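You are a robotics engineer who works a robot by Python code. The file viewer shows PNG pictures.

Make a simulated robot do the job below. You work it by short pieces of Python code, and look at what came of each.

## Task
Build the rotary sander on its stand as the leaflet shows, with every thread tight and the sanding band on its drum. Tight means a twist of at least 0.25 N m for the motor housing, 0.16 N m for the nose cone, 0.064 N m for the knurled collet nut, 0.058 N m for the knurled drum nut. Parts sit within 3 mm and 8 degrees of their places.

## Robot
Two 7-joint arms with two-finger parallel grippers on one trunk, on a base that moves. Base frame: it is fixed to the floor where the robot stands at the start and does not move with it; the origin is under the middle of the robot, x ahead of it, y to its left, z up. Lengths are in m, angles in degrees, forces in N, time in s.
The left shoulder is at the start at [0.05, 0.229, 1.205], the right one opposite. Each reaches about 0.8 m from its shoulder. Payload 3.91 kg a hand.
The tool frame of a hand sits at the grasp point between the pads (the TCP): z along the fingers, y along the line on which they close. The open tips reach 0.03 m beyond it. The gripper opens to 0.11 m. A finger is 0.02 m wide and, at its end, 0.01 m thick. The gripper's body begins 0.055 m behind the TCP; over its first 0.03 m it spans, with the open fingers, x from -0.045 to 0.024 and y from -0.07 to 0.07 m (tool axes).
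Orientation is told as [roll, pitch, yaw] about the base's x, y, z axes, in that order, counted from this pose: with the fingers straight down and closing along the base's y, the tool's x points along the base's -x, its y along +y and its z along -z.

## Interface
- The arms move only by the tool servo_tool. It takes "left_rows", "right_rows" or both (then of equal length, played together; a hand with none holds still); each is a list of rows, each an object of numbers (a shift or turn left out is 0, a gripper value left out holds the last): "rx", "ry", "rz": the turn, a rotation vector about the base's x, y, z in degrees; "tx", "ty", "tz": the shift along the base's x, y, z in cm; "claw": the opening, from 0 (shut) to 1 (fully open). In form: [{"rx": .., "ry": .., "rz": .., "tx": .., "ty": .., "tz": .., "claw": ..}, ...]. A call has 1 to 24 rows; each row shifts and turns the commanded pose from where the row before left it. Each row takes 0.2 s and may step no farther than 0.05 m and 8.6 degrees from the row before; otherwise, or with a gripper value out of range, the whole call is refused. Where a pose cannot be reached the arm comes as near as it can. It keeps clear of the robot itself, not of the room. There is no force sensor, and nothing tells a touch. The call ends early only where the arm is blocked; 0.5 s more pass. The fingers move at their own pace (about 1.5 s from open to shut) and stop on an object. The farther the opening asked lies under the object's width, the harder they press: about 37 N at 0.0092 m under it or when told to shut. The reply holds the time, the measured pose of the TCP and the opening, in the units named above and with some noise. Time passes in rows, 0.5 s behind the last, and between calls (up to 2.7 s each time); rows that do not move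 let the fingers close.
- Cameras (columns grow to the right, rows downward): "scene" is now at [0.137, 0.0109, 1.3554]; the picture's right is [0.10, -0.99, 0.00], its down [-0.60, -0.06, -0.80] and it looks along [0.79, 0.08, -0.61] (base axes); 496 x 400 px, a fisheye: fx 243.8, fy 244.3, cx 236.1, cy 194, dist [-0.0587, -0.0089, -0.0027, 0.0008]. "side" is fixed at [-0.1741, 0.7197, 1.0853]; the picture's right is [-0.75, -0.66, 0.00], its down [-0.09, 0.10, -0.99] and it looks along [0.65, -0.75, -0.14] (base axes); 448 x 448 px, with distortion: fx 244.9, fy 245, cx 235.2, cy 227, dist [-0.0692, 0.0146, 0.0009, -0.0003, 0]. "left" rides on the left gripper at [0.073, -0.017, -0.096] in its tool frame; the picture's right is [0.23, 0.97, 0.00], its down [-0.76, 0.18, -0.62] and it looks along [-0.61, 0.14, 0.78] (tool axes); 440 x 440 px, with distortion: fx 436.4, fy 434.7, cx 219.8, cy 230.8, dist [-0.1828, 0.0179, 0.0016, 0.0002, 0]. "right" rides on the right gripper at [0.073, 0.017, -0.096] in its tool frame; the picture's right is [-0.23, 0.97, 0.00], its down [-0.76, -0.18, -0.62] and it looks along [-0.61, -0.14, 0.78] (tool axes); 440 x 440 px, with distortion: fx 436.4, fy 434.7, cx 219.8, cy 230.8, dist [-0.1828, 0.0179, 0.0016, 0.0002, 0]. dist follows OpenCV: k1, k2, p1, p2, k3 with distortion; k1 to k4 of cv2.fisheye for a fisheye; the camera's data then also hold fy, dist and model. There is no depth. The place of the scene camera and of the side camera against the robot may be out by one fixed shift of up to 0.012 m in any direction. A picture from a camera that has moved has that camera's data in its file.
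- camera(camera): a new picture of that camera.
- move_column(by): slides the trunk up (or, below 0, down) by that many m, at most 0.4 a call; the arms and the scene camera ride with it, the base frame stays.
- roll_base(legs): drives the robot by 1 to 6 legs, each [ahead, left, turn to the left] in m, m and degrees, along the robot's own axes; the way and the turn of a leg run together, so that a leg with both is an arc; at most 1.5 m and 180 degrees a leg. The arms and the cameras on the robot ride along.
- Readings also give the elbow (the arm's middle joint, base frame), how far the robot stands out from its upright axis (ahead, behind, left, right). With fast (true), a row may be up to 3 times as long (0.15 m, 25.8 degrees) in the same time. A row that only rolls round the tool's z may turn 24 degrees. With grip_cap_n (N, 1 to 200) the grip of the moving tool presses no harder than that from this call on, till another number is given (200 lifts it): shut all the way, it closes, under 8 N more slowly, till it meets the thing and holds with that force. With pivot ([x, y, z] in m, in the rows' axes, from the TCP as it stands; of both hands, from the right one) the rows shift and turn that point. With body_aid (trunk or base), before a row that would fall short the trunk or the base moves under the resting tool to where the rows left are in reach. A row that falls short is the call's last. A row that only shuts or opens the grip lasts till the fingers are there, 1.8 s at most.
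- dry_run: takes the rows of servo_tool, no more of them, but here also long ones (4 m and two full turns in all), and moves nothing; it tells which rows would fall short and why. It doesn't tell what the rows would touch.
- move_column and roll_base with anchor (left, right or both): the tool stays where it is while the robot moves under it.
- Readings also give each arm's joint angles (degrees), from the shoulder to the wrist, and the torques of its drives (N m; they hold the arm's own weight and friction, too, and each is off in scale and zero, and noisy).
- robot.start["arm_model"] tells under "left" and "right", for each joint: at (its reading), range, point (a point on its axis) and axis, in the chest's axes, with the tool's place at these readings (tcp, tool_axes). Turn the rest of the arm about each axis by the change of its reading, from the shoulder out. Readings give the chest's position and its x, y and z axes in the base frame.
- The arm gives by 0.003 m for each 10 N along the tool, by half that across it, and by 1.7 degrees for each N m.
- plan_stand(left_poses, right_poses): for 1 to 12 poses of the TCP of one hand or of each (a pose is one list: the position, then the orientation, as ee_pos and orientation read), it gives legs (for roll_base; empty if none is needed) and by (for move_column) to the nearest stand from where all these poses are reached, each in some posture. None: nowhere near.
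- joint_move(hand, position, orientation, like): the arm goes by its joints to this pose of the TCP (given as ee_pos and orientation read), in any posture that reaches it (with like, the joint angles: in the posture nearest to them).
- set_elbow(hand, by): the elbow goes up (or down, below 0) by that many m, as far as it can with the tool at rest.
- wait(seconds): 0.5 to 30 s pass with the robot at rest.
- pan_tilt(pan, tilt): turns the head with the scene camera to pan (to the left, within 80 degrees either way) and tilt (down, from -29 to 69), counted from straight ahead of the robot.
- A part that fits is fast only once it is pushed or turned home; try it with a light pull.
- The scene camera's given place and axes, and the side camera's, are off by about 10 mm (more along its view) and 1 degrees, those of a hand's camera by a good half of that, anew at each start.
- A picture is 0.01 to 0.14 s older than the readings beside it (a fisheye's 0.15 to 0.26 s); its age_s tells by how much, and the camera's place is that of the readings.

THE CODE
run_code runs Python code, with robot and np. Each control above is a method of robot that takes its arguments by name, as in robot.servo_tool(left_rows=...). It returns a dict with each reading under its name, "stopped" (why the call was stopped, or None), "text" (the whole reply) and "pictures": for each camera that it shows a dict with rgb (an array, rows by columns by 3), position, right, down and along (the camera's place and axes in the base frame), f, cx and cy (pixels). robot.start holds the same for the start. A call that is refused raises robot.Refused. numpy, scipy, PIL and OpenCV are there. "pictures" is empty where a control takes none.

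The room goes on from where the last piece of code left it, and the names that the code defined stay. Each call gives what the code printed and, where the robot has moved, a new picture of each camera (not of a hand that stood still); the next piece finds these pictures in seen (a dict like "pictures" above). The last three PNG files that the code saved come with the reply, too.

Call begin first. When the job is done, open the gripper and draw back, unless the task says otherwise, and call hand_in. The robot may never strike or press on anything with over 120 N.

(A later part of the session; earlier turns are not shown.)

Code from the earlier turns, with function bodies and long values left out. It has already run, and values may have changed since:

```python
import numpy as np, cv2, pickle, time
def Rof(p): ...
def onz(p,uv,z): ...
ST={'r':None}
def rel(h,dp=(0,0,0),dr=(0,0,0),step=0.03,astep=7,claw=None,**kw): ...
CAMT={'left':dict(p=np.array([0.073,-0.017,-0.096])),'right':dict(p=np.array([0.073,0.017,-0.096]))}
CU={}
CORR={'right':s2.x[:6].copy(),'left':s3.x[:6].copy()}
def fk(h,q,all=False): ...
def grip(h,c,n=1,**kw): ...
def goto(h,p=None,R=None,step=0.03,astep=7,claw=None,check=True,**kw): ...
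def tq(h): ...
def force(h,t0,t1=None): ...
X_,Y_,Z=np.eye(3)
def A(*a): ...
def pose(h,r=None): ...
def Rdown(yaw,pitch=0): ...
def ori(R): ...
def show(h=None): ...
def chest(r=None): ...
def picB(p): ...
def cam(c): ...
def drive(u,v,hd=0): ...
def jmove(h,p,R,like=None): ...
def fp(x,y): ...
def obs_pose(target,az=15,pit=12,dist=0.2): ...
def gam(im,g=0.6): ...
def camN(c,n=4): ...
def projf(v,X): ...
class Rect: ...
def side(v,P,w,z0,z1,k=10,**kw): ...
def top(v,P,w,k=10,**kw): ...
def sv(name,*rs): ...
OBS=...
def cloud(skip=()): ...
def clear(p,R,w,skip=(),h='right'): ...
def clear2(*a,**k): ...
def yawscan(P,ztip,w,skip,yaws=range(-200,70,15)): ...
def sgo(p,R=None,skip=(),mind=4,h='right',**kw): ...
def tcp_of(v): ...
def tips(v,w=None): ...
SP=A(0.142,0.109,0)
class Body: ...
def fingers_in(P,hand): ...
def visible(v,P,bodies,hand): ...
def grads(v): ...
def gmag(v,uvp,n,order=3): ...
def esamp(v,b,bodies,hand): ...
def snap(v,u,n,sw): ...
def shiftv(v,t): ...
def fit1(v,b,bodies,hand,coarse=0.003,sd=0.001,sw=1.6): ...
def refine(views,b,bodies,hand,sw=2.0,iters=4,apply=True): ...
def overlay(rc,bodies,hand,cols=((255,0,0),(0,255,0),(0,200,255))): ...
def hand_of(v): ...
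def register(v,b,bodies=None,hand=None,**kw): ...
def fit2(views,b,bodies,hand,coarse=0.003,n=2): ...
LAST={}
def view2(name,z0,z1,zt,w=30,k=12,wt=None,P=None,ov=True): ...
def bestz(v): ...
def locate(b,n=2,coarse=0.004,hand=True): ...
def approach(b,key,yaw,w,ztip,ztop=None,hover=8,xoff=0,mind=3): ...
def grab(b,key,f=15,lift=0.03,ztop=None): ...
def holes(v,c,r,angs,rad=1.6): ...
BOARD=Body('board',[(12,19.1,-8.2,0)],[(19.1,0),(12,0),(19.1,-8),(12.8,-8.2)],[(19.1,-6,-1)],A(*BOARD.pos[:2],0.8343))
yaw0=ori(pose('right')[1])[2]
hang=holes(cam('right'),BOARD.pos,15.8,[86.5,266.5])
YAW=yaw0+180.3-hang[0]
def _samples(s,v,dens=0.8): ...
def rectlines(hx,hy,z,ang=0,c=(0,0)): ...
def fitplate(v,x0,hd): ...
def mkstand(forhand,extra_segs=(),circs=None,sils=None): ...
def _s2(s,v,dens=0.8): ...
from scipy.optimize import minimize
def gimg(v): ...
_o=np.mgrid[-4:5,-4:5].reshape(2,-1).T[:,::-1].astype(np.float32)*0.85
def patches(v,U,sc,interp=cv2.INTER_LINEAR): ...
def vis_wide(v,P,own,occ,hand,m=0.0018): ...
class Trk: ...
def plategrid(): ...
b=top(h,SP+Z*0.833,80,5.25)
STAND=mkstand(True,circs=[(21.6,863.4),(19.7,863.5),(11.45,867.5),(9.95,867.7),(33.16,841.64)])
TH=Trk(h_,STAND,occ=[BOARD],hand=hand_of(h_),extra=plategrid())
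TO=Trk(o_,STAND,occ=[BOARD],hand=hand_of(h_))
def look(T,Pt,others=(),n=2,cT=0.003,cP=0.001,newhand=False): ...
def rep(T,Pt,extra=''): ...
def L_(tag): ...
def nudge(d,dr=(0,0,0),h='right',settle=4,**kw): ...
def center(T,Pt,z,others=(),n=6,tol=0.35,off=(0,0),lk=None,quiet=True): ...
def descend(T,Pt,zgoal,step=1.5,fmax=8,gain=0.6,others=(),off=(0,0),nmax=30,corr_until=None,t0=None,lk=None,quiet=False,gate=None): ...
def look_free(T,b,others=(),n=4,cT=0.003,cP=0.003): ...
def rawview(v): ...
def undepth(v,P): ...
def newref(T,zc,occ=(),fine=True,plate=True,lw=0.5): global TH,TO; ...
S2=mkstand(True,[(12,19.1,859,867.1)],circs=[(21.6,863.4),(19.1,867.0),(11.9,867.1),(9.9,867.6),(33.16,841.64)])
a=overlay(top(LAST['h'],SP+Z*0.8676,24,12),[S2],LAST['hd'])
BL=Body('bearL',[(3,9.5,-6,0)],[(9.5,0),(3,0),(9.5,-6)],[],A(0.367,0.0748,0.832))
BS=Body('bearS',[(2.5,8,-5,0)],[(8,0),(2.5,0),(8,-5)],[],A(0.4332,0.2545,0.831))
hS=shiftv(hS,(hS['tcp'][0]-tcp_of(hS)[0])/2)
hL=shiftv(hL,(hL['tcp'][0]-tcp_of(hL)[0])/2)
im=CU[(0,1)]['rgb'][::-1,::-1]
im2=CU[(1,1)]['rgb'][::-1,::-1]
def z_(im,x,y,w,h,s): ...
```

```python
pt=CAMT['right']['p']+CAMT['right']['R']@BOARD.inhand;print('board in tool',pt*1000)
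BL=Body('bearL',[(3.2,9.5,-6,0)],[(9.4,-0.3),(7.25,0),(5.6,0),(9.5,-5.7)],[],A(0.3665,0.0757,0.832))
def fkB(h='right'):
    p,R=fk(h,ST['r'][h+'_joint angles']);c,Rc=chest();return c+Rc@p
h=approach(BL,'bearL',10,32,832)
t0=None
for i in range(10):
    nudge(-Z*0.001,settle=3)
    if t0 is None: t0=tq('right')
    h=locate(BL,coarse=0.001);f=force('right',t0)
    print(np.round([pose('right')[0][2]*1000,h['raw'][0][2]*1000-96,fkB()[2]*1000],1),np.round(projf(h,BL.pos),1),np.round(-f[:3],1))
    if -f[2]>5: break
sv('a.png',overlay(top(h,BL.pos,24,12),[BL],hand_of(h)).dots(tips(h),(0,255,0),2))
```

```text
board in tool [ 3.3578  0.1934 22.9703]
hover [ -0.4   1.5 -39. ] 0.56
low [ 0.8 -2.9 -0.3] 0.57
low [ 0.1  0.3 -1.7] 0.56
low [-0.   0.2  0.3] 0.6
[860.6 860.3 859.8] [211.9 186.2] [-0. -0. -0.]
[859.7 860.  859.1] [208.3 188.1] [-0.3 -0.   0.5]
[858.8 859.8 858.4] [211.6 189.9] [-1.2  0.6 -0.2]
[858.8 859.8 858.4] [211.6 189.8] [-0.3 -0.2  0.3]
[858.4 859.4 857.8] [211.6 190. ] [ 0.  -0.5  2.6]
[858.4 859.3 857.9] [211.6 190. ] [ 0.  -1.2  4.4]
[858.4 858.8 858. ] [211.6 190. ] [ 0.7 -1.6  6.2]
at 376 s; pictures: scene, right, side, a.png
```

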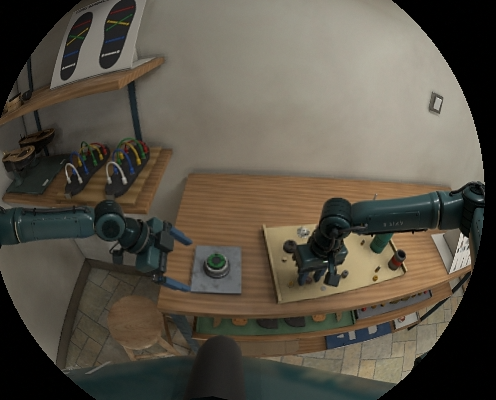

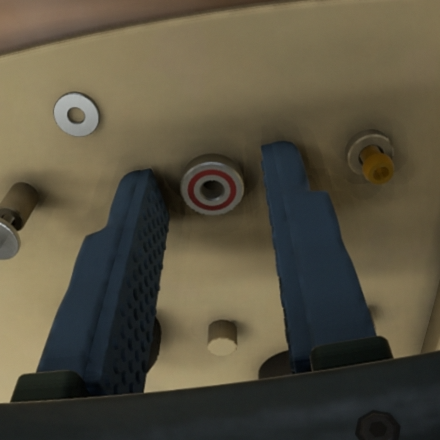

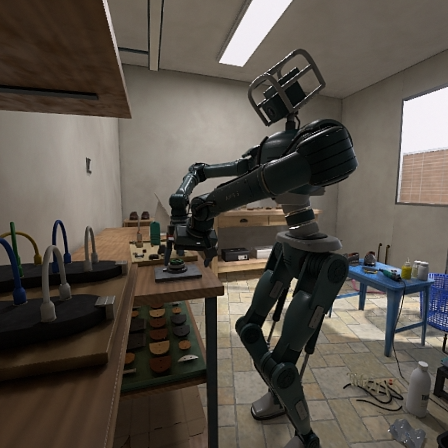

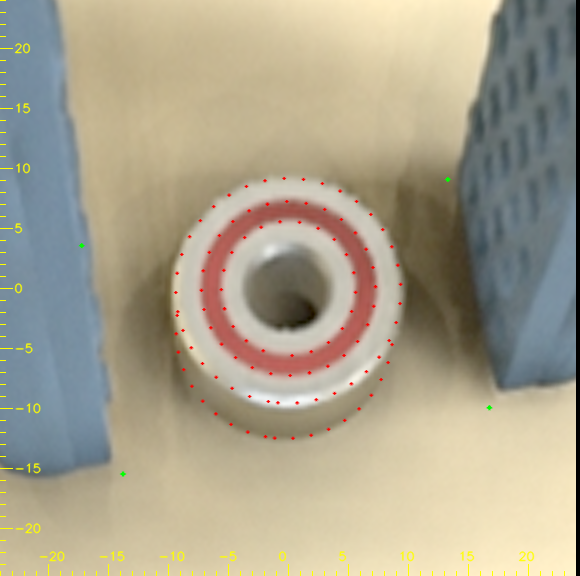

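```python
ZF=0.8287
def zest(): 
    h=cam('right');return (pose('right')[0][2]+tcp_of(h)[0][2]+fkB()[2]+0.0005)/3*1000
def setz(zt,tol=0.45,n=5):
    for i in range(n):
        z=zest()
        if abs(z-zt)<tol: break
        nudge(Z*(zt-z)/1000*0.8)
    print('z',round(zest(),2))
nudge(Z*0.007);setz(861.7)
BL.pos[2]=0.8346;h=locate(BL,coarse=0.002);e=(BL.pos-tcp_of(h)[0])*[1,1,0];print(e)
if np.linalg.norm(e)>0.0009: nudge(e*0.8);setz(861.7)
grab(BL,'bearL',20)
lib13 = r'''
def patches(v,U,J,interp=cv2.INTER_LINEAR):
    m=(U[:,None,:]+np.einsum('nij,kj->nki',J,_o)).astype(np.float32)
    p=cv2.remap(gimg(v),m[...,0],m[...,1],interp,borderMode=cv2.BORDER_REPLICATE)
    p=p-p.mean(1,keepdims=True);p=p.reshape(len(U),-1);n=np.linalg.norm(p,axis=1)
    return p/(n[:,None]+1e-6),n/np.sqrt(p.shape[1])
def jacuv(v,X,E):
    u=projf(v,X);return np.stack([(projf(v,X+e*1e-4)-u)/1e-4 for e in E],-1)
class Trk:
    def __init__(s,v,b,own=None,occ=(),hand=None,extra=None,lw=0.5,flat=None):
        own=own or [b];P,T,I=b.samples(v,1.2 if b.circs[:,0].max()>12 else 0.6);w=np.where(I==999,lw,1.0)
        if extra is not None: P=np.vstack([P,extra-b.pos]);w=np.r_[w,np.full(len(extra),lw)]
        m=vis_wide(v,P+b.pos,own,list(occ),hand);P=P[m];w=w[m];s.own=own;s.b=b;X=P+b.pos
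        s.ref,c=patches(v,projf(v,X),np.tile(np.eye(2),(len(P),1,1)),cv2.INTER_CUBIC);s.w=w*c**2/(c**2+4**2)
        k=s.w>0.08;s.ref,s.w,s.P=s.ref[k],s.w[k],P[k];s.v=v;s.setup(flat)
    def setup(s,flat=None):
        v=s.v;flat=(v['name']=='right') if flat is None else flat
        s.E=[X_,Y_] if flat else [Rof(v)[:,0],Rof(v)[:,1]]
        s.Ji=np.linalg.inv(jacuv(v,s.P+s.b.pos,s.E))
    def fit(s,v,occ=(),hand=None,coarse=0.003,sd=0.0012):
        X=s.P+s.b.pos;m=vis_wide(v,X,s.own,list(occ),hand);X=X[m];ref=s.ref[m];w=s.w[m]
        if len(X)<5: return np.zeros(3),0,0
        c=np.average(X,0,w);a=c-v['position'];L=np.linalg.norm(a);a/=L;e1=np.cross(a,Z);e1/=np.linalg.norm(e1);E=np.array([e1,np.cross(a,e1),a])
        J=jacuv(v,X,s.E)@s.Ji[m]
        def score(y,ip=cv2.INTER_LINEAR):
            p,_=patches(v,projf(v,X+y@E/1000),J,ip);n=(p*ref).sum(1);return (w*np.maximum(n,0)**3).sum()/w.sum()
        y=np.zeros(3)
        if coarse:
            g=np.arange(-coarse*1000,coarse*1000+1e-6,L/436*1000*1.2);S=np.array([[score(A(i,j,0)) for j in g] for i in g]);i,j=np.unravel_index(S.argmax(),S.shape);y=A(g[i],g[j],0)
        r=minimize(lambda y:-score(y,cv2.INTER_CUBIC)+0.002*(y[2]/1000/sd)**2,y,method='Nelder-Mead',options=dict(xatol=0.02,fatol=1e-4,initial_simplex=np.vstack([y,y+np.diag([.2,.2,.6])])))
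        return r.x@E/1000,round(score(r.x,cv2.INTER_CUBIC),2),len(X)
    def reg(s,v,occ=(),hand=None,**kw):
        t,q,n=s.fit(v,occ,hand,**kw);v2=shiftv(v,-t);v2['reg']=(np.round(t*1000,2),n,q);return v2
'''
open('lib13.py','w').write(lib13);exec(lib13)
TH=Trk(LAST['h'],S2,hand=LAST['hd'],extra=plategrid());TO=Trk(LAST['o'],S2,hand=LAST['hd'])
sgo(A(0.36,0.08,0.94));goto('right',SP+Z*0.945,Rdown(60));goto('right',SP+Z*0.915,Rdown(60),step=0.012);nudge(Z*0);show('right')
look(S2,BL,cT=0.004,cP=0.002);rep(S2,BL)
view2('a.png',858,898,867.6,22,16,24)
```

```text
z 862.08
[-0.     -0.0001 -0.    ]
width 0.0177
in tool [-0.16  0.05 27.68] 0.57
width 0.0177
right [144.3 107.9 914.8] [ 0.1  0.3 60.2] w 0.0177 q [  88    6 -107   81  -90   73 -164] el [0.42 0.02 1.19]
d=(+3.57,-2.89) z=885.17 res=0.0 q=[0.54, 0.49] reg=0.81,0.93 sl=(-0.1,0.3,-0.4)
at 385 s; pictures: scene, right, side, pk.png, a.png
```

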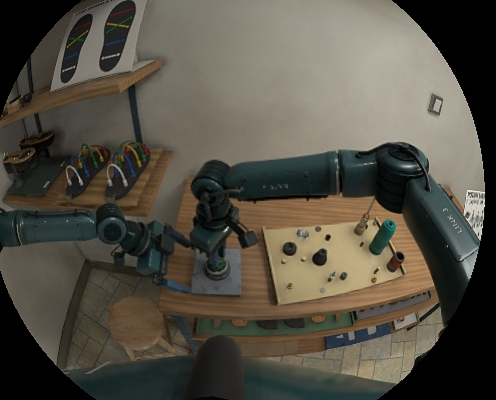

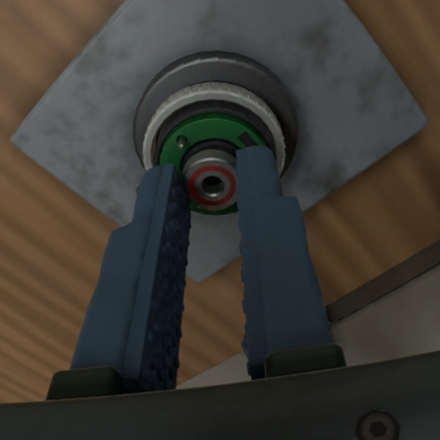

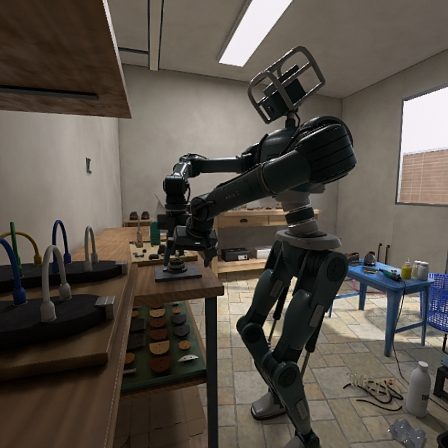

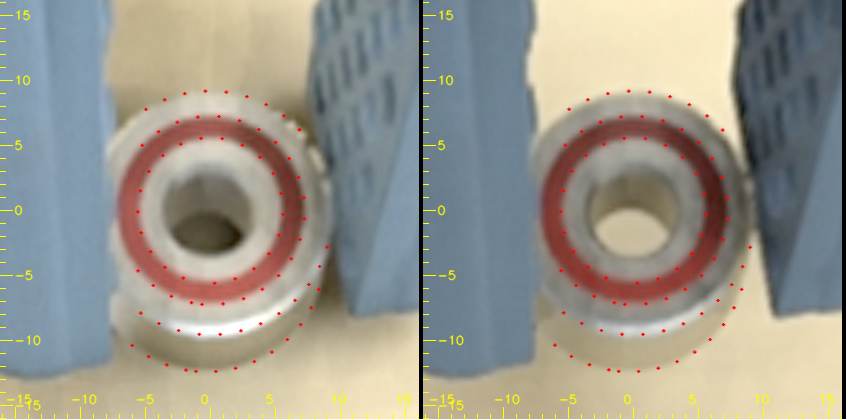

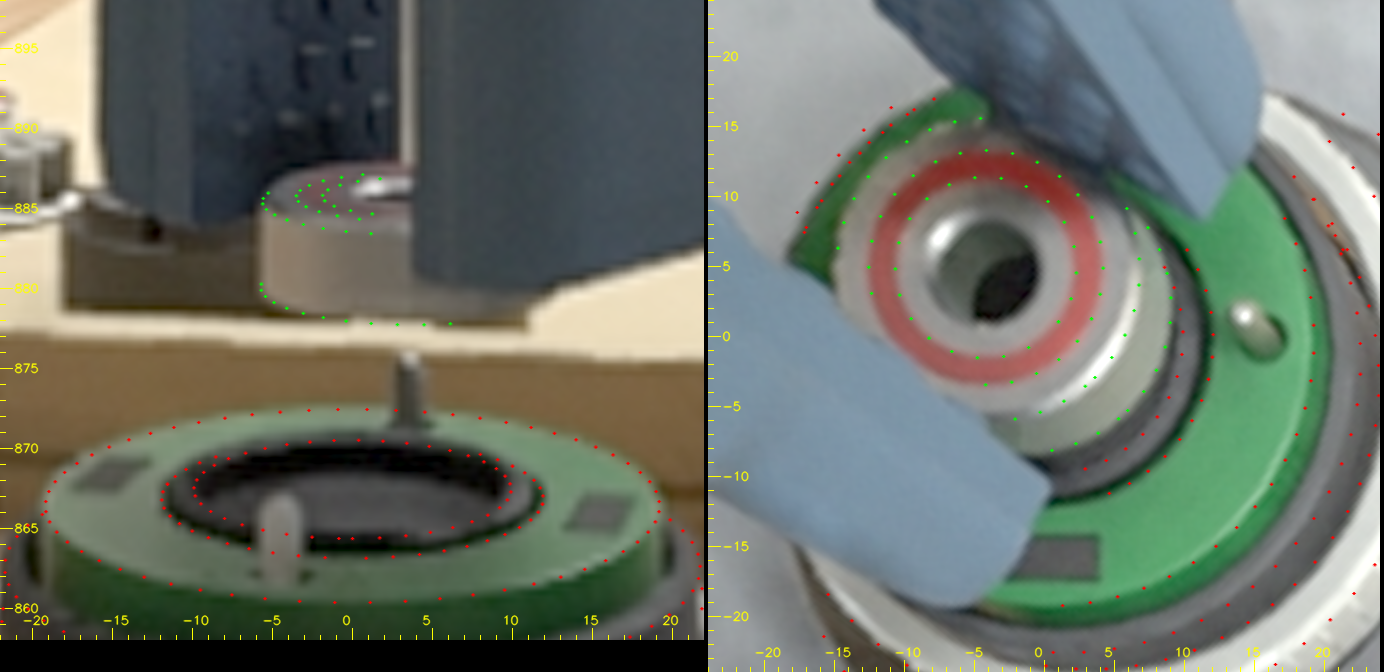

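```python
look(S2,BL,cT=0.002,cP=0.001,newhand=True)
center(S2,BL,877,tol=0.6,n=4)
descend(S2,BL,866,step=1.0,fmax=14,gate=(873.5,875.5,0.6))
view2('a.png',858,888,867.6,22,16,24)
```

```text
d=(-0.18,+0.55) z=877.79 res=0.06 q=[0.53, 0.35] reg=0.83,0.85 sl=(-0.1,0.1,-0.2) centred in 3
d=(-0.16,-0.42) z=876.71 res=0.01 q=[0.52, 0.43] reg=0.81,0.87 sl=(-0.1,0.1,-0.2) F=[-0. -0. -0.] lag=0.0
d=(-0.21,+0.59) z=875.66 res=0.01 q=[0.54, 0.45] reg=0.82,0.84 sl=(-0.2,0.2,-0.3) F=[1.3 0.  0.2] lag=0.0
d=(-0.21,-0.33) z=874.26 res=0.01 q=[0.57, 0.51] reg=0.8,0.86 sl=(-0.2,0.1,-0.2) F=[ 0.2 -0.1  0. ] lag=0.0
d=(+0.22,-0.11) z=873.79 res=0.04 q=[0.49, 0.44] reg=0.79,0.83 sl=(-0.1,0.1,-0.2) F=[-1.5  1.1  1. ] lag=0.5
d=(+0.07,-0.03) z=873.44 res=0.02 q=[0.52, 0.43] reg=0.81,0.83 sl=(-0.2,0.1,-0.3) F=[0.4 0.5 2.2] lag=1.1
d=(-0.49,-0.18) z=872.26 res=0.33 q=[0.48, 0.33] reg=0.82,0.9 sl=(0.2,0.0,0.7) F=[ 0.8  0.4 -0.4] lag=0.8
d=(-0.32,-0.03) z=870.95 res=0.07 q=[0.51, 0.39] reg=0.8,0.86 sl=(-0.2,0.1,-0.4) F=[-1.6  1.5  0.9] lag=0.4
d=(-0.15,-0.02) z=871.04 res=0.02 q=[0.55, 0.51] reg=0.8,0.87 sl=(-0.1,0.0,-0.0) F=[-1.5  0.5  3.2] lag=1.5
d=(+0.23,-0.10) z=871.93 res=0.29 q=[0.48, 0.34] reg=0.81,0.86 sl=(0.3,0.0,0.9) F=[-0.9 -0.   5.5] lag=3.2
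d=(+0.25,-0.14) z=871.97 res=0.27 q=[0.48, 0.32] reg=0.8,0.87 sl=(0.3,-0.0,0.9) F=[-0.8 -0.3  7.3] lag=3.9
d=(+0.20,-0.02) z=871.93 res=0.37 q=[0.48, 0.3] reg=0.8,0.88 sl=(0.3,0.1,0.9) F=[-0.2 -0.3  8.9] lag=4.5
d=(-0.08,+0.03) z=871.06 res=0.07 q=[0.55, 0.44] reg=0.8,0.85 sl=(-0.0,0.0,0.5) F=[ 0.8 -2.6 10.3] lag=4.2
d=(-0.12,+0.09) z=871.03 res=0.03 q=[0.56, 0.43] reg=0.8,0.85 sl=(-0.1,0.1,0.4) F=[ 0.5 -1.8 10. ] lag=4.7
d=(-0.15,+0.04) z=870.97 res=0.09 q=[0.55, 0.36] reg=0.8,0.82 sl=(-0.1,0.0,0.4) F=[ 0.7 -0.8 12.5] lag=5.2
d=(-0.12,-0.35) z=870.73 res=0.57 q=[0.56, 0.3] reg=0.8,0.82 sl=(-0.1,-0.4,0.2) F=[ 0.8 -1.2 12.6] lag=5.4
d=(-0.14,+0.06) z=870.97 res=0.09 q=[0.55, 0.36] reg=0.8,0.81 sl=(-0.1,0.0,0.4) F=[ 2.2 -3.7 16.5] lag=6.1
contact
at 408 s; pictures: scene, right, side, a.png
```

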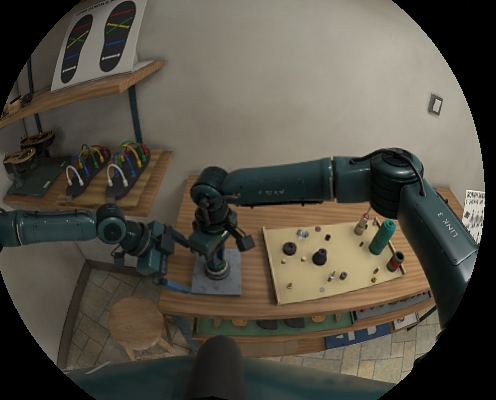

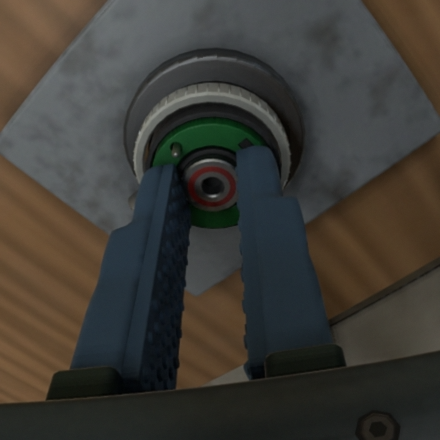

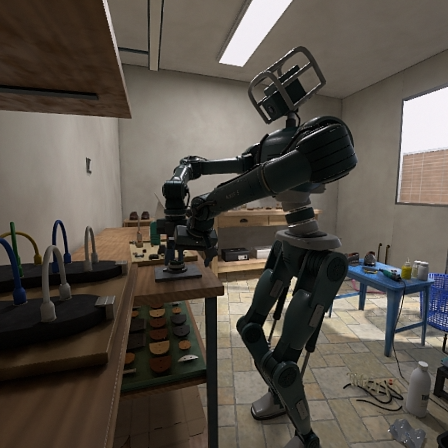

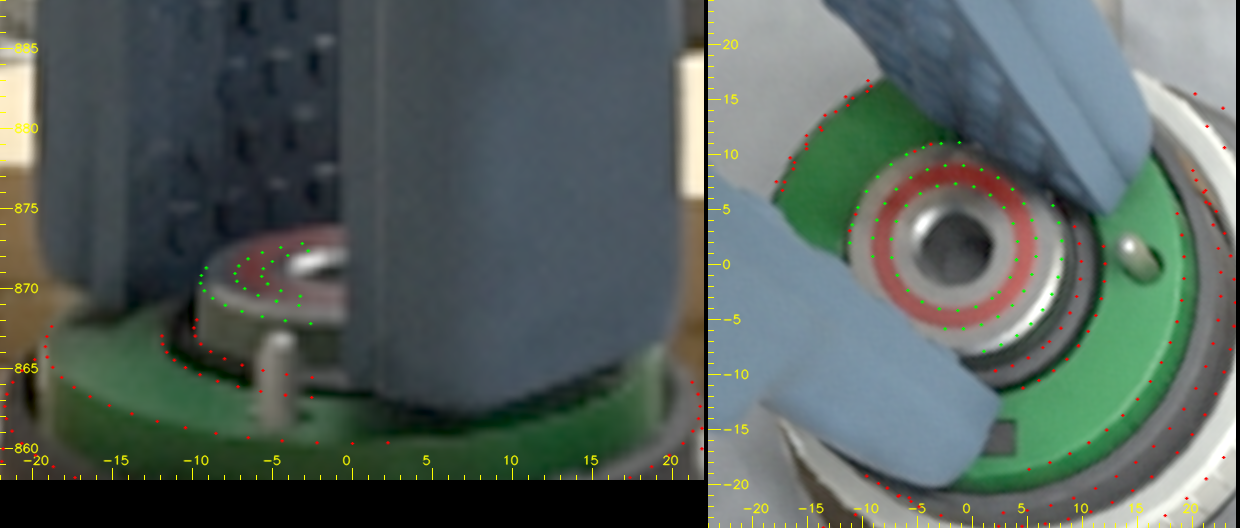

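```python
def pull(T,Pt,t0,n=6,step=1.8,lk=None,fmax=7,rise=0.8):
    lk=lk or (lambda:look(T,Pt,n=2,cT=0.002,cP=0.001));z0=Pt.pos[2];up=0
    for i in range(n):
        nudge(Z*step/1000,settle=3);up+=step;lk();f=force('right',t0);print(f'up {up:.1f} z={Pt.pos[2]*1000:.2f} Fz={-f[2]:.1f}')
        if Pt.pos[2]-z0>rise/1000: return 'loose',up
        if f[2]>fmax: return 'fast',up
    return '?',up
print(pull(S2,BL,LAST['t0'],n=7))
```

```text
up 1.8 z=870.99 Fz=15.1
up 3.6 z=870.99 Fz=11.2
up 5.4 z=870.96 Fz=7.0
up 7.2 z=870.95 Fz=3.7
up 9.0 z=871.07 Fz=1.8
up 10.8 z=871.29 Fz=-1.2
up 12.6 z=872.95 Fz=-1.8
('loose', 12.600000000000001)
at 414 s; pictures: scene, side
```

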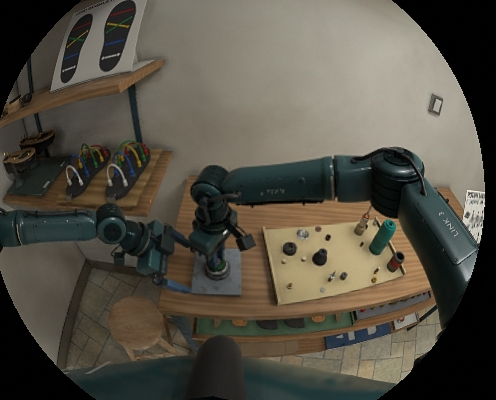

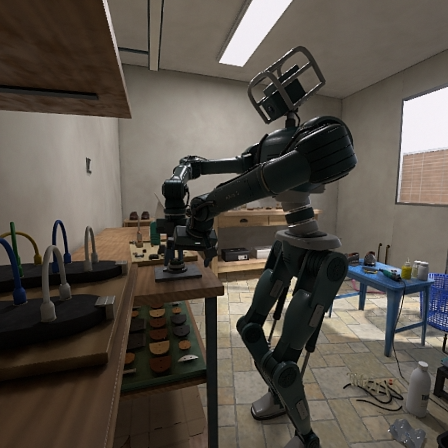

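```python
descend(S2,BL,866,step=1.0,fmax=2,t0=LAST['t0'],quiet=True)
grip('right',0.27);rel('right',Z*0.022,step=0.005);nudge(Z*0)
look_free(S2,BL,cP=0.001)
grip('right',0.5);look_free(S2,BL,cP=0.001)
a=side(LAST['o'],SP,24,852,880,14)
BLP=BL.pos.copy()
S3=mkstand(True,[(12,19.1,859,867.1),(3.2,9.5,865,871)],circs=[(21.6,863.4),(19.1,867.0),(11.9,867.1),(33.16,841.64)]);S3.lw=0.1
S3.subs.append(((BLP-SP)*1000,Body('b',[],[(9.4,-0.3),(7.25,0),(5.6,0)])))
newref(S3,868,fine=False)
goto('right',SP+Z*0.95,Rdown(20))
HV=[]
for yaw in(10,-80):
    R=Rdown(yaw);sgo(A(0.335,0.178,0.94),R);sgo(A(0.335,0.178,0.895)+R[:,0]*0.004,R,step=0.015);nudge(Z*0);h=camN('right',6);HV.append(shiftv(h,(h['tcp'][0]-tcp_of(h)[0])/2))
sv('a.png',a);sv('b.png',*[top(h,A(0.335,0.178,0.845),30,13,g=0.5) for h in HV])
```

```text
d=(-0.23,+0.02) z=870.56 res=0.32 q=[0.57, 0.3] reg=0.79,0.86 sl=(-0.2,-0.0,-0.0) F=[-4.5  1.4  1. ] lag=2.8
contact
d=(-0.05,+0.04) z=871.22 res=0.01 q=[0.6, 0.6] reg=0.71,0.9 sl=(0.0,0.0,0.0) 
d=(+0.07,-0.01) z=871.13 res=0.04 q=[0.59, 0.58] reg=0.68,0.91 sl=(0.0,0.0,0.0) 
848 584 [ 0.0012 -0.0005 -0.0007]
at 435 s; pictures: scene, right, side, a.png, b.png
```

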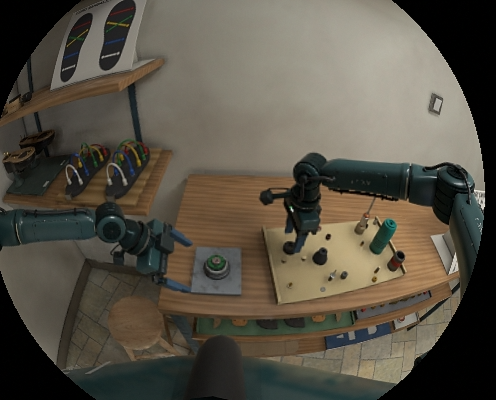

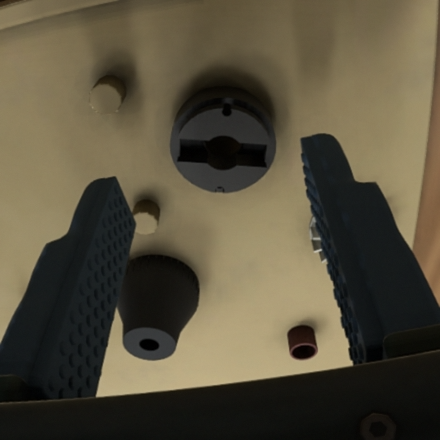

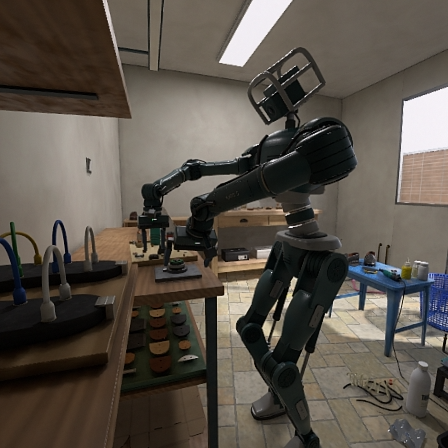

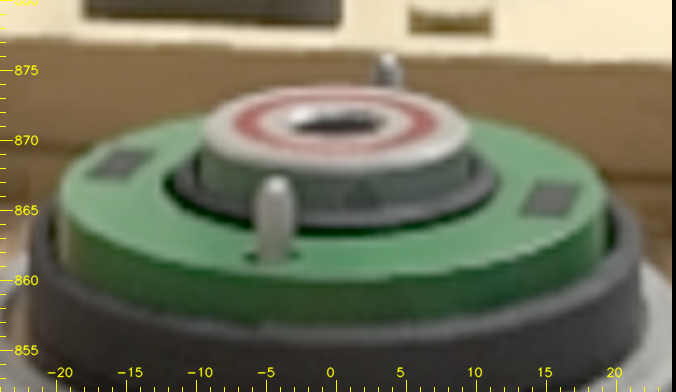

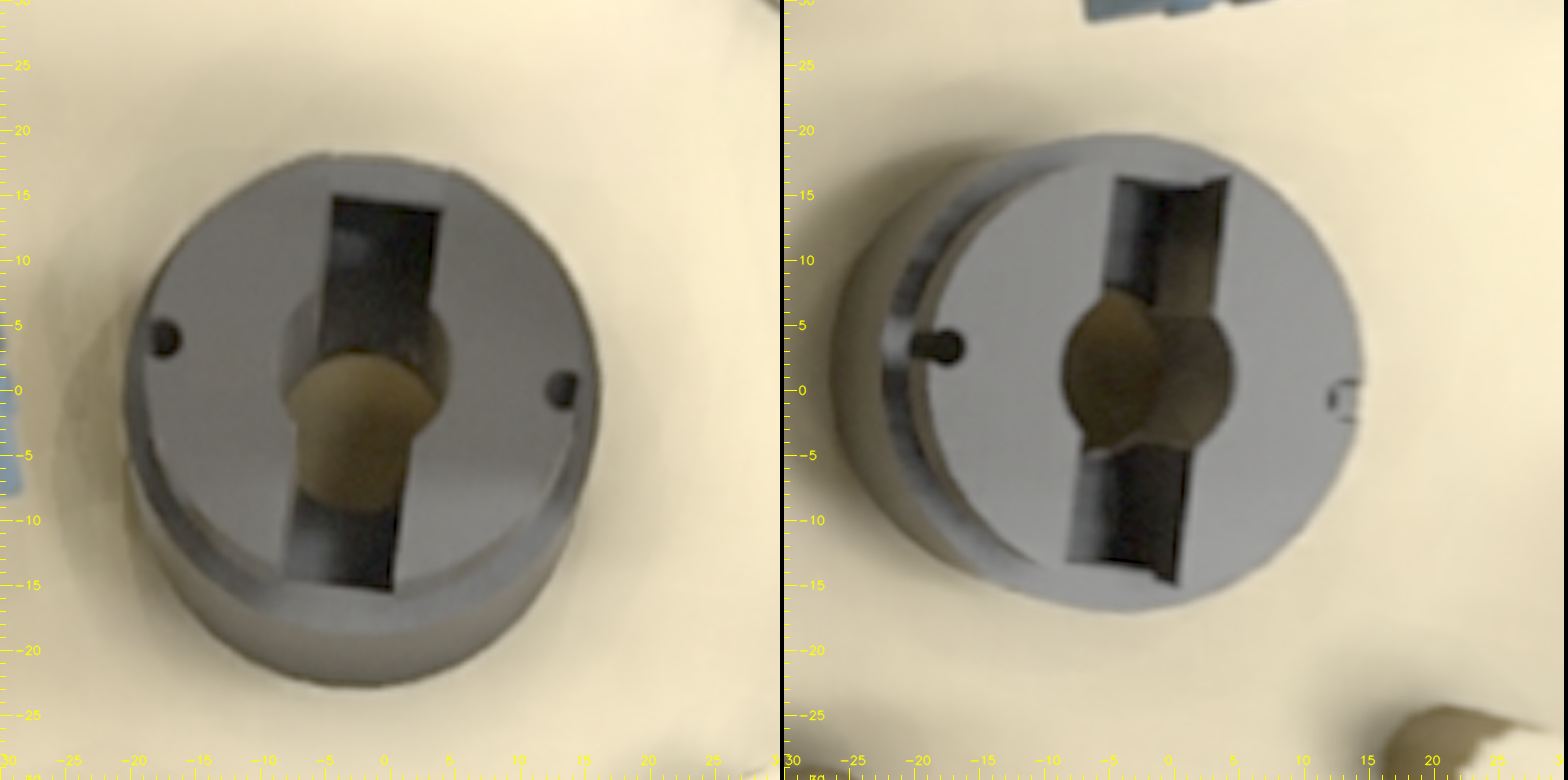

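```python
HOLD=Body('holder',[(6.6,18.3,-16.3,-3),(6.6,16.7,-3,0)],[(18.3,-3),(18.3,-16.3),(16.7,0),(6.6,0)],[(18.3,-15,-4)],A(0.3329,0.1796,0.845))
hv=[register(v,HOLD,[HOLD],None,coarse=0.0015,sd=0.0002) for v in HV];print([v['reg'] for v in hv])
refine(hv,HOLD,[HOLD],None);hv=[register(v,HOLD,[HOLD],None,coarse=0,sd=0.0002) for v in hv];print([v['reg'] for v in hv])
print(holes(hv[0],HOLD.pos,15.4,[-7.4,172.6],1.4))
sv('b.png',*[overlay(top(h,HOLD.pos,25,10,g=0.5),[HOLD],None) for h in hv])
OBS['holder']=[(.3329,.1796,.0185,.845)]
sgo(A(0.333,0.18,0.93),Rdown(-20));sgo(A(0.333,0.18,0.92),Rdown(48))
h=approach(HOLD,'holder',48,50,832.5)
grab(HOLD,'holder',15)
yaw0=ori(pose('right')[1])[2];hang=holes(camN('right'),HOLD.pos,15.4,[-7.4,172.6],1.4);print(yaw0,hang)
YAW=yaw0+0.3-hang[0];print(YAW)
sgo(A(0.32,0.17,0.95));goto('right',SP+Z*0.955,Rdown(YAW));goto('right',SP+Z*0.918,Rdown(YAW),step=0.012);nudge(Z*0);show('right')
look(S3,HOLD,cT=0.004,cP=0.002);rep(S3,HOLD)
view2('a.png',858,908,867.6,26,13,36)
```

```text
[(array([ 0.54, -0.1 ,  0.05]), 0.31, 0.28), (array([-0.01, -0.12,  0.17]), 0.36, 0.25)]
holder circs [[18.16, -2.42], [18.33, -15.99], [16.81, -0.19], [6.73, -0.05]] sils [[18.72, -15.0, -4.0]] q [np.float64(0.36), np.float64(0.35), np.float64(0.41), np.float64(0.28), np.float64(0.3)]
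[(array([-0.11, -0.04,  0.08]), 0.32, 0.29), (array([ 0.01, -0.17, -0.02]), 0.25, 0.37)]
(np.float64(-7.440623192790557), np.float64(31.248668908173368), array([0.3324, 0.1801, 0.845 ]))
Traceback (most recent call last):
  File "code79", line 8, in <module>
    sgo(A(0.333,0.18,0.93),Rdown(-20));sgo(A(0.333,0.18,0.92),Rdown(48))
                                       ~~~^^^^^^^^^^^^^^^^^^^^^^^^^^^^^^
  File "code49", line 10, in sgo
    return goto(h,p,R,**kw)
  File "code29", line 6, in goto
    if 'every row' not in t: raise Stop(t)
                             ^^^^^^^^^^^^^
Stop: right hand would fall short: row 10 (row 10: joint 7 at its end (1 is at the shoulder); short by 0.001 m and 3.0 degrees; another posture of the arm reaches the last pose; with body_aid the robot looks for a place from which the rows are in reach)
at 438 s; pictures: scene, right, side, b.png
```

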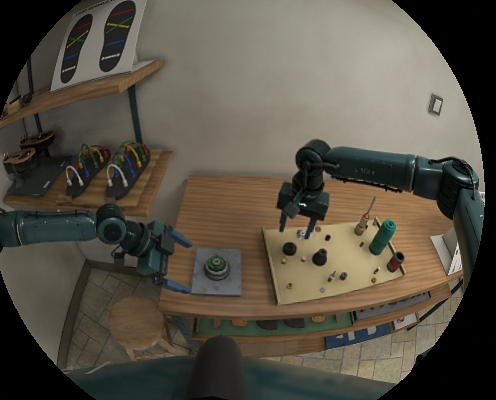

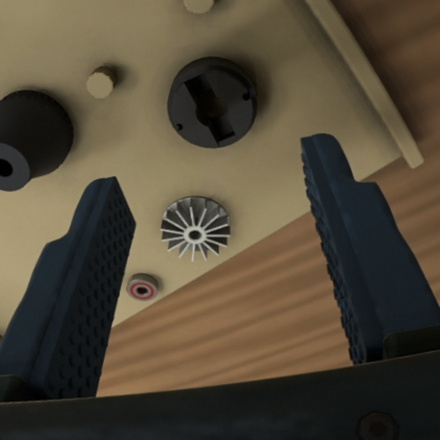

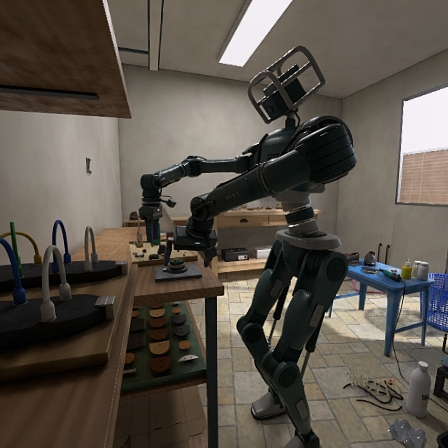

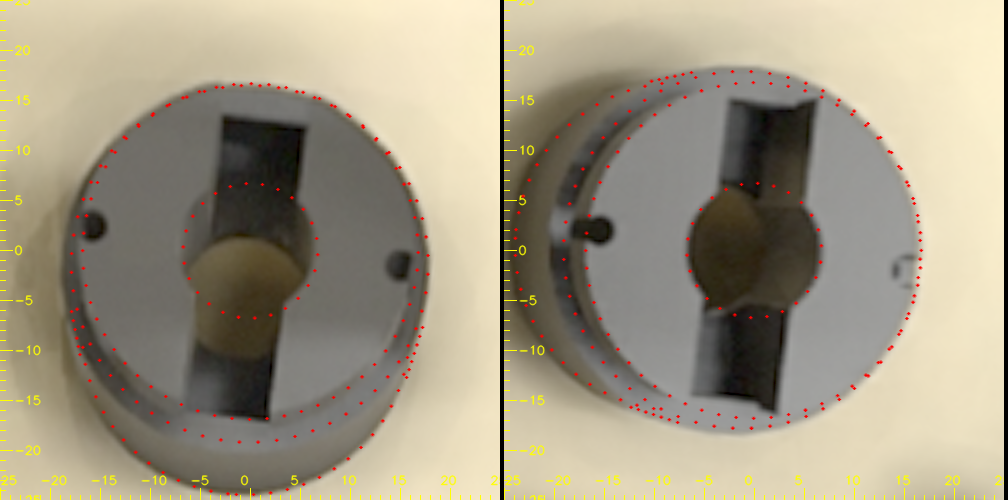

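```python
HOLD=Body('holder',[(6.7,18.5,-16.3,-3),(6.7,16.8,-3,0)],[(18.4,-3.1),(18.4,-16.1),(16.8,0),(6.7,0)],[(18.5,-15,-4)],A(0.3329,0.1796,0.845))
sgo(A(0.333,0.18,0.92),Rdown(40))
h=approach(HOLD,'holder',40,50,832.5)
grab(HOLD,'holder',15)
yaw0=ori(pose('right')[1])[2];hang=holes(camN('right'),HOLD.pos,15.4,[-7.4,172.6],1.4);print(yaw0,hang)
YAW=yaw0+0.3-hang[0];print(YAW)
sgo(A(0.32,0.17,0.95));goto('right',SP+Z*0.955,Rdown(YAW));goto('right',SP+Z*0.918,Rdown(YAW),step=0.012);nudge(Z*0);show('right')
look(S3,HOLD,cT=0.004,cP=0.002);rep(S3,HOLD)
view2('a.png',858,908,867.6,26,13,36)
```

```text
hover [ -0.8  -0.  -38.9] 0.33
Traceback (most recent call last):
  File "code80", line 4, in <module>
    h=approach(HOLD,'holder',40,50,832.5)
AssertionError: (0.0, 'peg1')
at 441 s; pictures: scene, right, side
```

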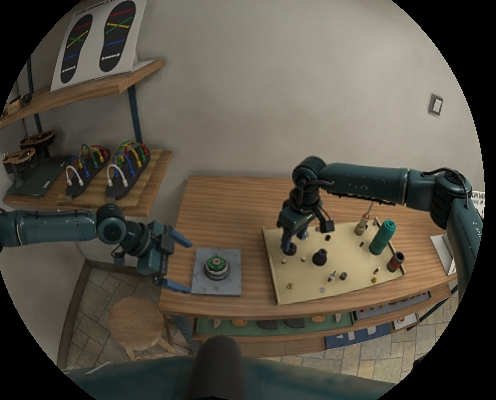

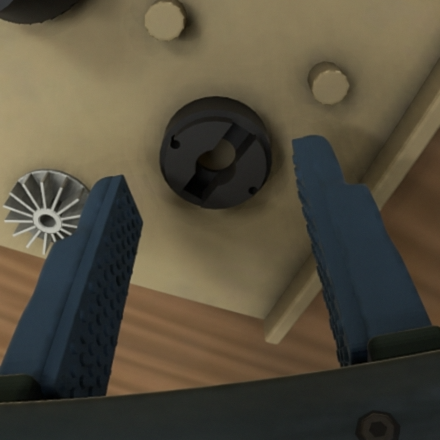

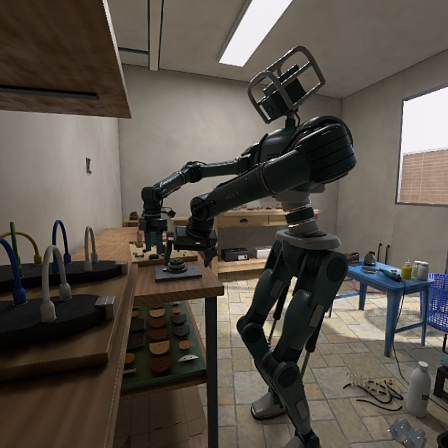

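```python
h=cam('right')
for k,px in(('peg1',(329,84)),('peg2',(164,20))):
    X=onz(h,px,0.838);print(k,X);OBS[k]=[(X[0],X[1],.006,.838)]
print(onz(h,(46,220),0.84))
yawscan(HOLD.pos,0.8325,0.047,['holder'],range(0,45,10))
h=approach(HOLD,'holder',40,47,832.5,mind=2)
grab(HOLD,'holder',15)
yaw0=ori(pose('right')[1])[2];hang=holes(camN('right'),HOLD.pos,15.4,[-7.4,172.6],1.4);print(yaw0,hang)
YAW=yaw0+0.3-hang[0];print(YAW)
sgo(A(0.32,0.17,0.95));goto('right',SP+Z*0.955,Rdown(YAW));goto('right',SP+Z*0.918,Rdown(YAW),step=0.012);nudge(Z*0);show('right')
look(S3,HOLD,cT=0.004,cP=0.002);rep(S3,HOLD)
view2('a.png',858,908,867.6,26,13,36)
```

```text
peg1 [0.3125 0.138  0.838 ]
peg2 [0.3653 0.1437 0.838 ]
[0.3778 0.2292 0.84  ]
[(0, 17.2, 'peg2'), (10, 18.9, 'peg1'), (20, 13.6, 'peg1'), (30, 7.8, 'peg1'), (40, 3.3, 'peg1')]
hover [  0.7   0.6 -37.9] 0.33
low [ 0.4 -0.7 -3.9] 0.29
low [ 0.6 -0.3 -0.3] 0.25
width 0.038
in tool [ 0.    0.41 17.77] 0.31
width 0.0377
39.80000000000001 (np.float64(-7.587159426178247), np.float64(30.784675775708788), array([0.3294, 0.1765, 0.874 ]))
47.687159426178255
right [141.2 105.7 917. ] [ 0.1  0.1 48. ] w 0.0377 q [  87    6 -104   82  -91   75 -151] el [0.42 0.02 1.19]
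d=(-0.21,-3.04) z=897.37 res=0.44 q=[0.25, 0.46] reg=0.82,0.82 sl=(-0.4,1.0,-0.8)
at 451 s; pictures: scene, right, side, pk.png, a.png
```

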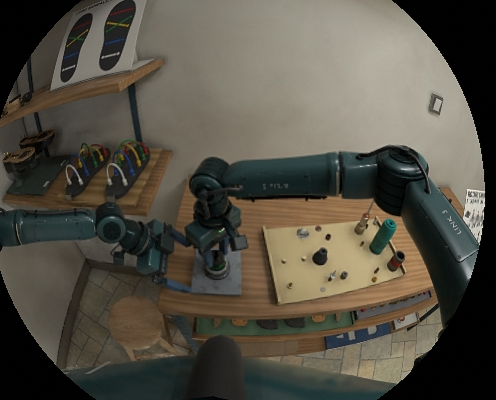

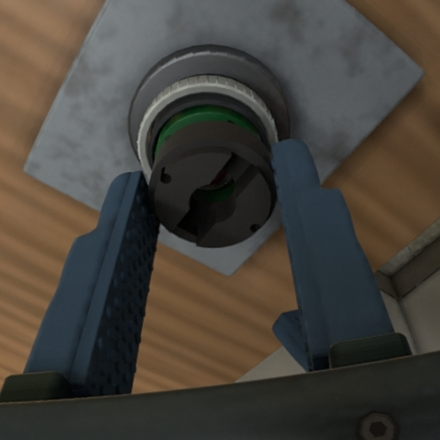

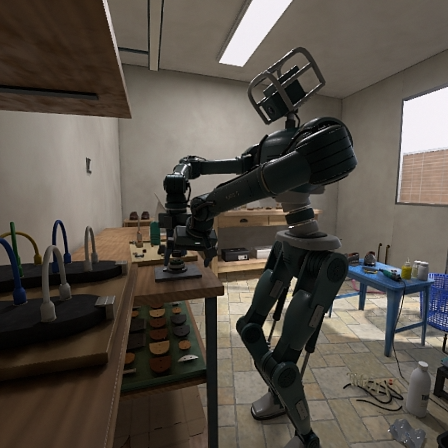

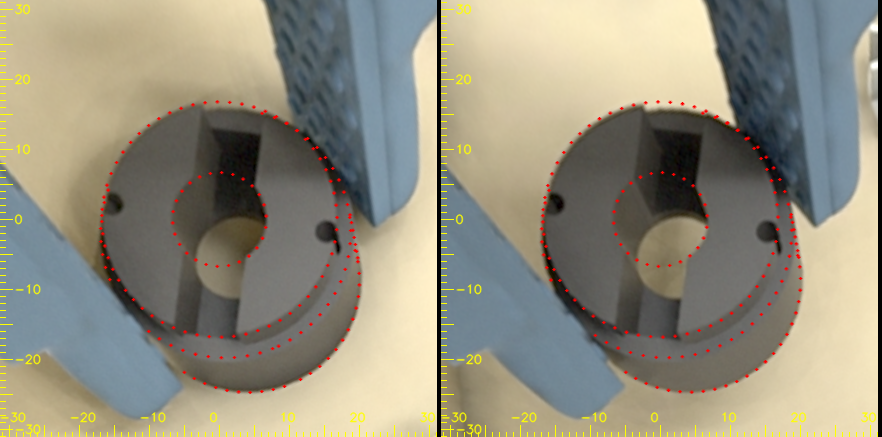

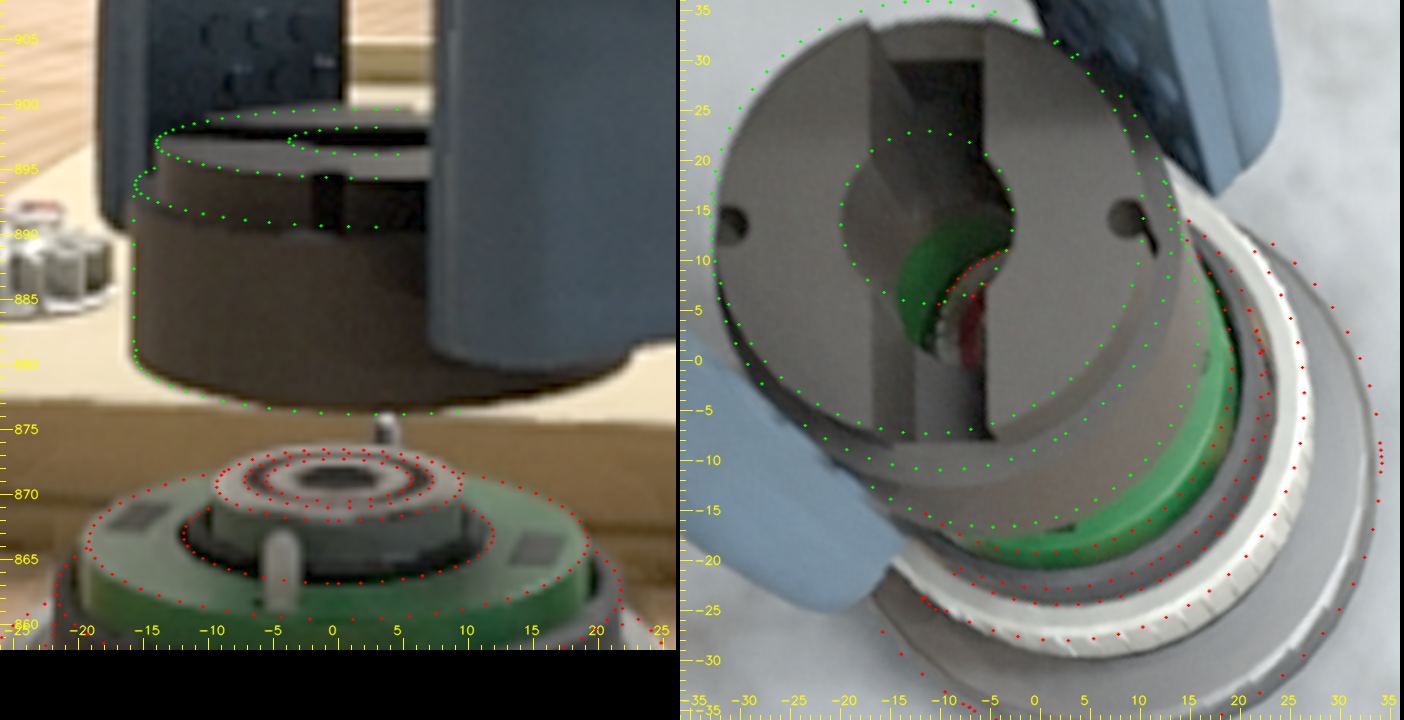

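```python
ih=HOLD.inhand;p_=HOLD.pos+A(0.0001,-0.0005,0)
HOLD=Body('holder',[(6.7,19,-16.3,-3.8),(6.7,16.6,-3.8,0)],[(18.9,-3.8),(18.8,-16.2),(16.6,0),(6.7,0)],[(19.05,-15,-5)],p_);HOLD.inhand=ih
for k in range(2):
    fit2([LAST['h'],LAST['o']],HOLD,[S3,HOLD],LAST['hd'],coarse=0);refine([LAST['h'],LAST['o']],HOLD,[S3,HOLD],LAST['hd'],sw=1.4,iters=2)
fit2([LAST['h'],LAST['o']],HOLD,[S3,HOLD],LAST['hd'],coarse=0);LAST['bodies']=[S3,HOLD];rep(S3,HOLD)
print(holes(LAST['h'],HOLD.pos,15.5,[0.3,180.3],1.4),HOLD.pos)
HOLD.inhand=Rof(LAST['h']).T@(HOLD.pos-LAST['h']['position'])
a=overlay(side(LAST['o'],SP,26,872,908,13),[HOLD],LAST['hd']);b=overlay(top(LAST['h'],HOLD.pos,26,13,g=0.5),[HOLD],LAST['hd'])
sv('a.png',a,b)
```

```text
holder circs [[18.97, -4.26], [19.16, -15.9], [16.72, -0.24], [6.69, 0.08]] sils [[19.04, -15.0, -5.0]] q [np.float64(0.47), np.float64(0.7), np.float64(0.43), np.float64(0.49), np.float64(0.68)]
holder circs [[18.97, -4.3], [19.19, -15.9], [16.73, -0.3], [6.68, 0.07]] sils [[19.04, -15.0, -5.0]] q [np.float64(0.47), np.float64(0.69), np.float64(0.45), np.float64(0.49), np.float64(0.69)]
Traceback (most recent call last):
  File "code82", line 6, in <module>
    fit2([LAST['h'],LAST['o']],HOLD,[S3,HOLD],LAST['hd'],coarse=0);LAST['bodies']=[S3,HOLD];rep(S3,HOLD)
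                                                                                            ~~~^^^^^^^^^
AttributeError: 'Body' object has no attribute 'slip'
at 451 s; pictures: none, as the robot has not moved
```

```python
Body.slip=np.zeros(3);rep(S3,HOLD)
print(holes(LAST['h'],HOLD.pos,15.5,[0.3,180.3],1.4),HOLD.pos)
HOLD.inhand=Rof(LAST['h']).T@(HOLD.pos-LAST['h']['position'])
a=overlay(side(LAST['o'],SP,26,872,908,13),[HOLD],LAST['hd']);b=overlay(top(LAST['h'],HOLD.pos,26,11,g=0.5),[HOLD],LAST['hd'])
sv('a.png',a,b)
```

```text
d=(-0.10,-3.34) z=897.56 res=0.11 q=[0.43, 0.55] reg=0.82,0.82 sl=(0.0,0.0,0.0) 
(np.float64(0.6965176636738719), np.float64(30.89261934322357), array([0.1423, 0.1054, 0.8976])) [0.1419 0.1057 0.8976]
at 451 s; pictures: a.png
```

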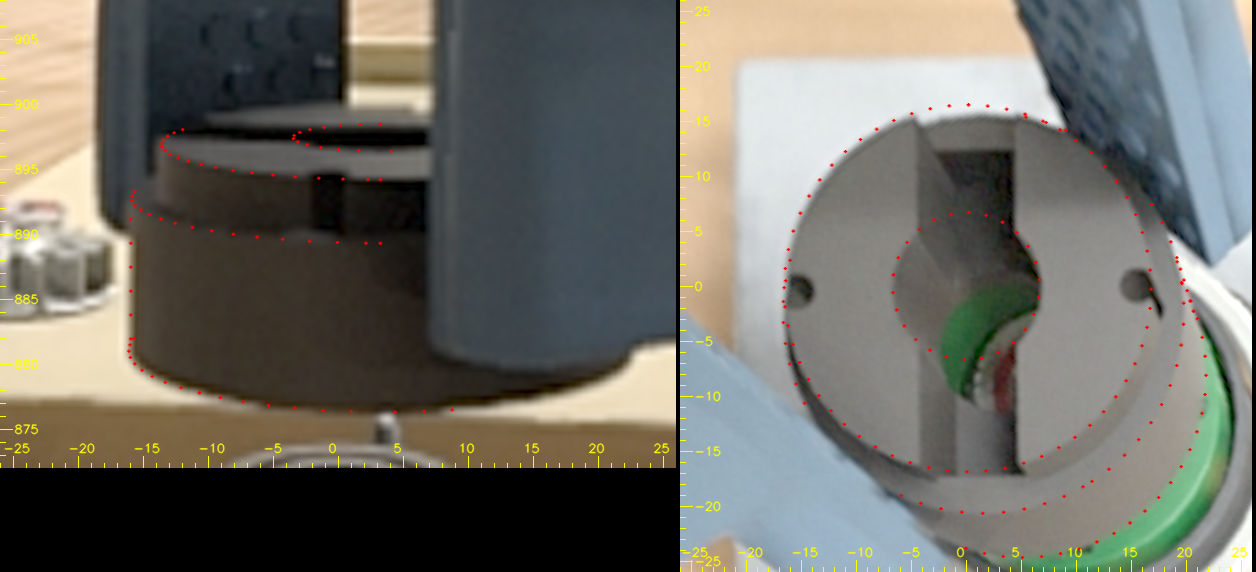

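```python
center(S3,HOLD,891,tol=0.6,n=4,off=(-0.15,0.1))
descend(S3,HOLD,878,step=1.0,fmax=10,gate=(887.3,889.3,0.6),off=(-0.15,0.1))
view2('a.png',855,895,883,26,15,30)
```

```text
d=(-1.00,+0.41) z=890.36 res=0.13 q=[0.47, 0.46] reg=0.81,0.82 sl=(-0.1,0.2,-0.3) centred in 3
d=(+0.02,-0.60) z=889.28 res=0.08 q=[0.46, 0.45] reg=0.82,0.75 sl=(-0.0,0.0,-0.2) F=[-0. -0. -0.] lag=0.0
d=(-0.03,+0.36) z=889.20 res=0.09 q=[0.45, 0.46] reg=0.81,0.79 sl=(-0.1,0.1,-0.3) F=[ 0.7 -0.6  0.1] lag=0.0
d=(-0.07,+0.29) z=888.07 res=0.06 q=[0.45, 0.42] reg=0.8,0.78 sl=(-0.1,0.1,-0.3) F=[ 0.3  0.1 -0.2] lag=0.0
d=(+0.57,+0.29) z=887.30 res=0.03 q=[0.46, 0.47] reg=0.81,0.77 sl=(-0.1,0.0,-0.3) F=[-1.5  0.2  0.1] lag=0.2
d=(+0.53,-0.35) z=887.27 res=0.0 q=[0.43, 0.41] reg=0.82,0.74 sl=(-0.1,-0.0,-0.2) F=[ 0.6 -0.1  0.3] lag=0.2
d=(+0.34,-0.41) z=886.13 res=0.04 q=[0.4, 0.48] reg=0.83,0.77 sl=(-0.1,-0.0,-0.3) F=[-0.4  0.7 -0.2] lag=0.0
d=(+0.31,+0.49) z=885.13 res=0.02 q=[0.43, 0.44] reg=0.79,0.77 sl=(-0.1,0.1,-0.4) F=[ 0.1 -0.5 -0.3] lag=0.0
d=(-0.59,+0.41) z=884.07 res=0.13 q=[0.4, 0.49] reg=0.8,0.8 sl=(-0.0,-0.1,-0.3) F=[ 0.2 -0.1 -0.1] lag=0.0
d=(-0.51,+0.36) z=883.46 res=0.04 q=[0.39, 0.46] reg=0.82,0.78 sl=(-0.0,-0.0,-0.3) F=[0.2 0.  0.7] lag=0.4
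d=(-0.51,+0.36) z=883.46 res=0.02 q=[0.4, 0.44] reg=0.82,0.79 sl=(-0.0,0.0,-0.3) F=[ 0.2 -0.1  2.2] lag=1.3
d=(-0.59,-0.03) z=883.42 res=0.04 q=[0.4, 0.43] reg=0.81,0.81 sl=(-0.0,-0.0,-0.3) F=[0.4 1.1 3.7] lag=2.2
d=(-0.57,-0.05) z=883.37 res=0.07 q=[0.4, 0.42] reg=0.82,0.78 sl=(-0.1,-0.0,-0.3) F=[-1.   0.4  5. ] lag=2.9
d=(-0.56,-0.07) z=883.42 res=0.07 q=[0.41, 0.41] reg=0.81,0.78 sl=(-0.0,-0.1,-0.3) F=[-0.1  0.   6.6] lag=3.7
d=(-0.62,+0.03) z=883.43 res=0.0 q=[0.41, 0.42] reg=0.81,0.77 sl=(-0.0,-0.0,-0.2) F=[ 1.7 -0.9  9.3] lag=4.3
d=(-0.56,+0.02) z=883.42 res=0.01 q=[0.42, 0.43] reg=0.81,0.79 sl=(-0.0,-0.0,-0.2) F=[-1.  -0.8  9.8] lag=4.9
d=(-0.51,+0.07) z=883.39 res=0.02 q=[0.41, 0.43] reg=0.81,0.8 sl=(-0.0,-0.0,-0.2) F=[-1.2 -0.6 11.4] lag=5.4
contact
at 474 s; pictures: scene, right, side, a.png
```

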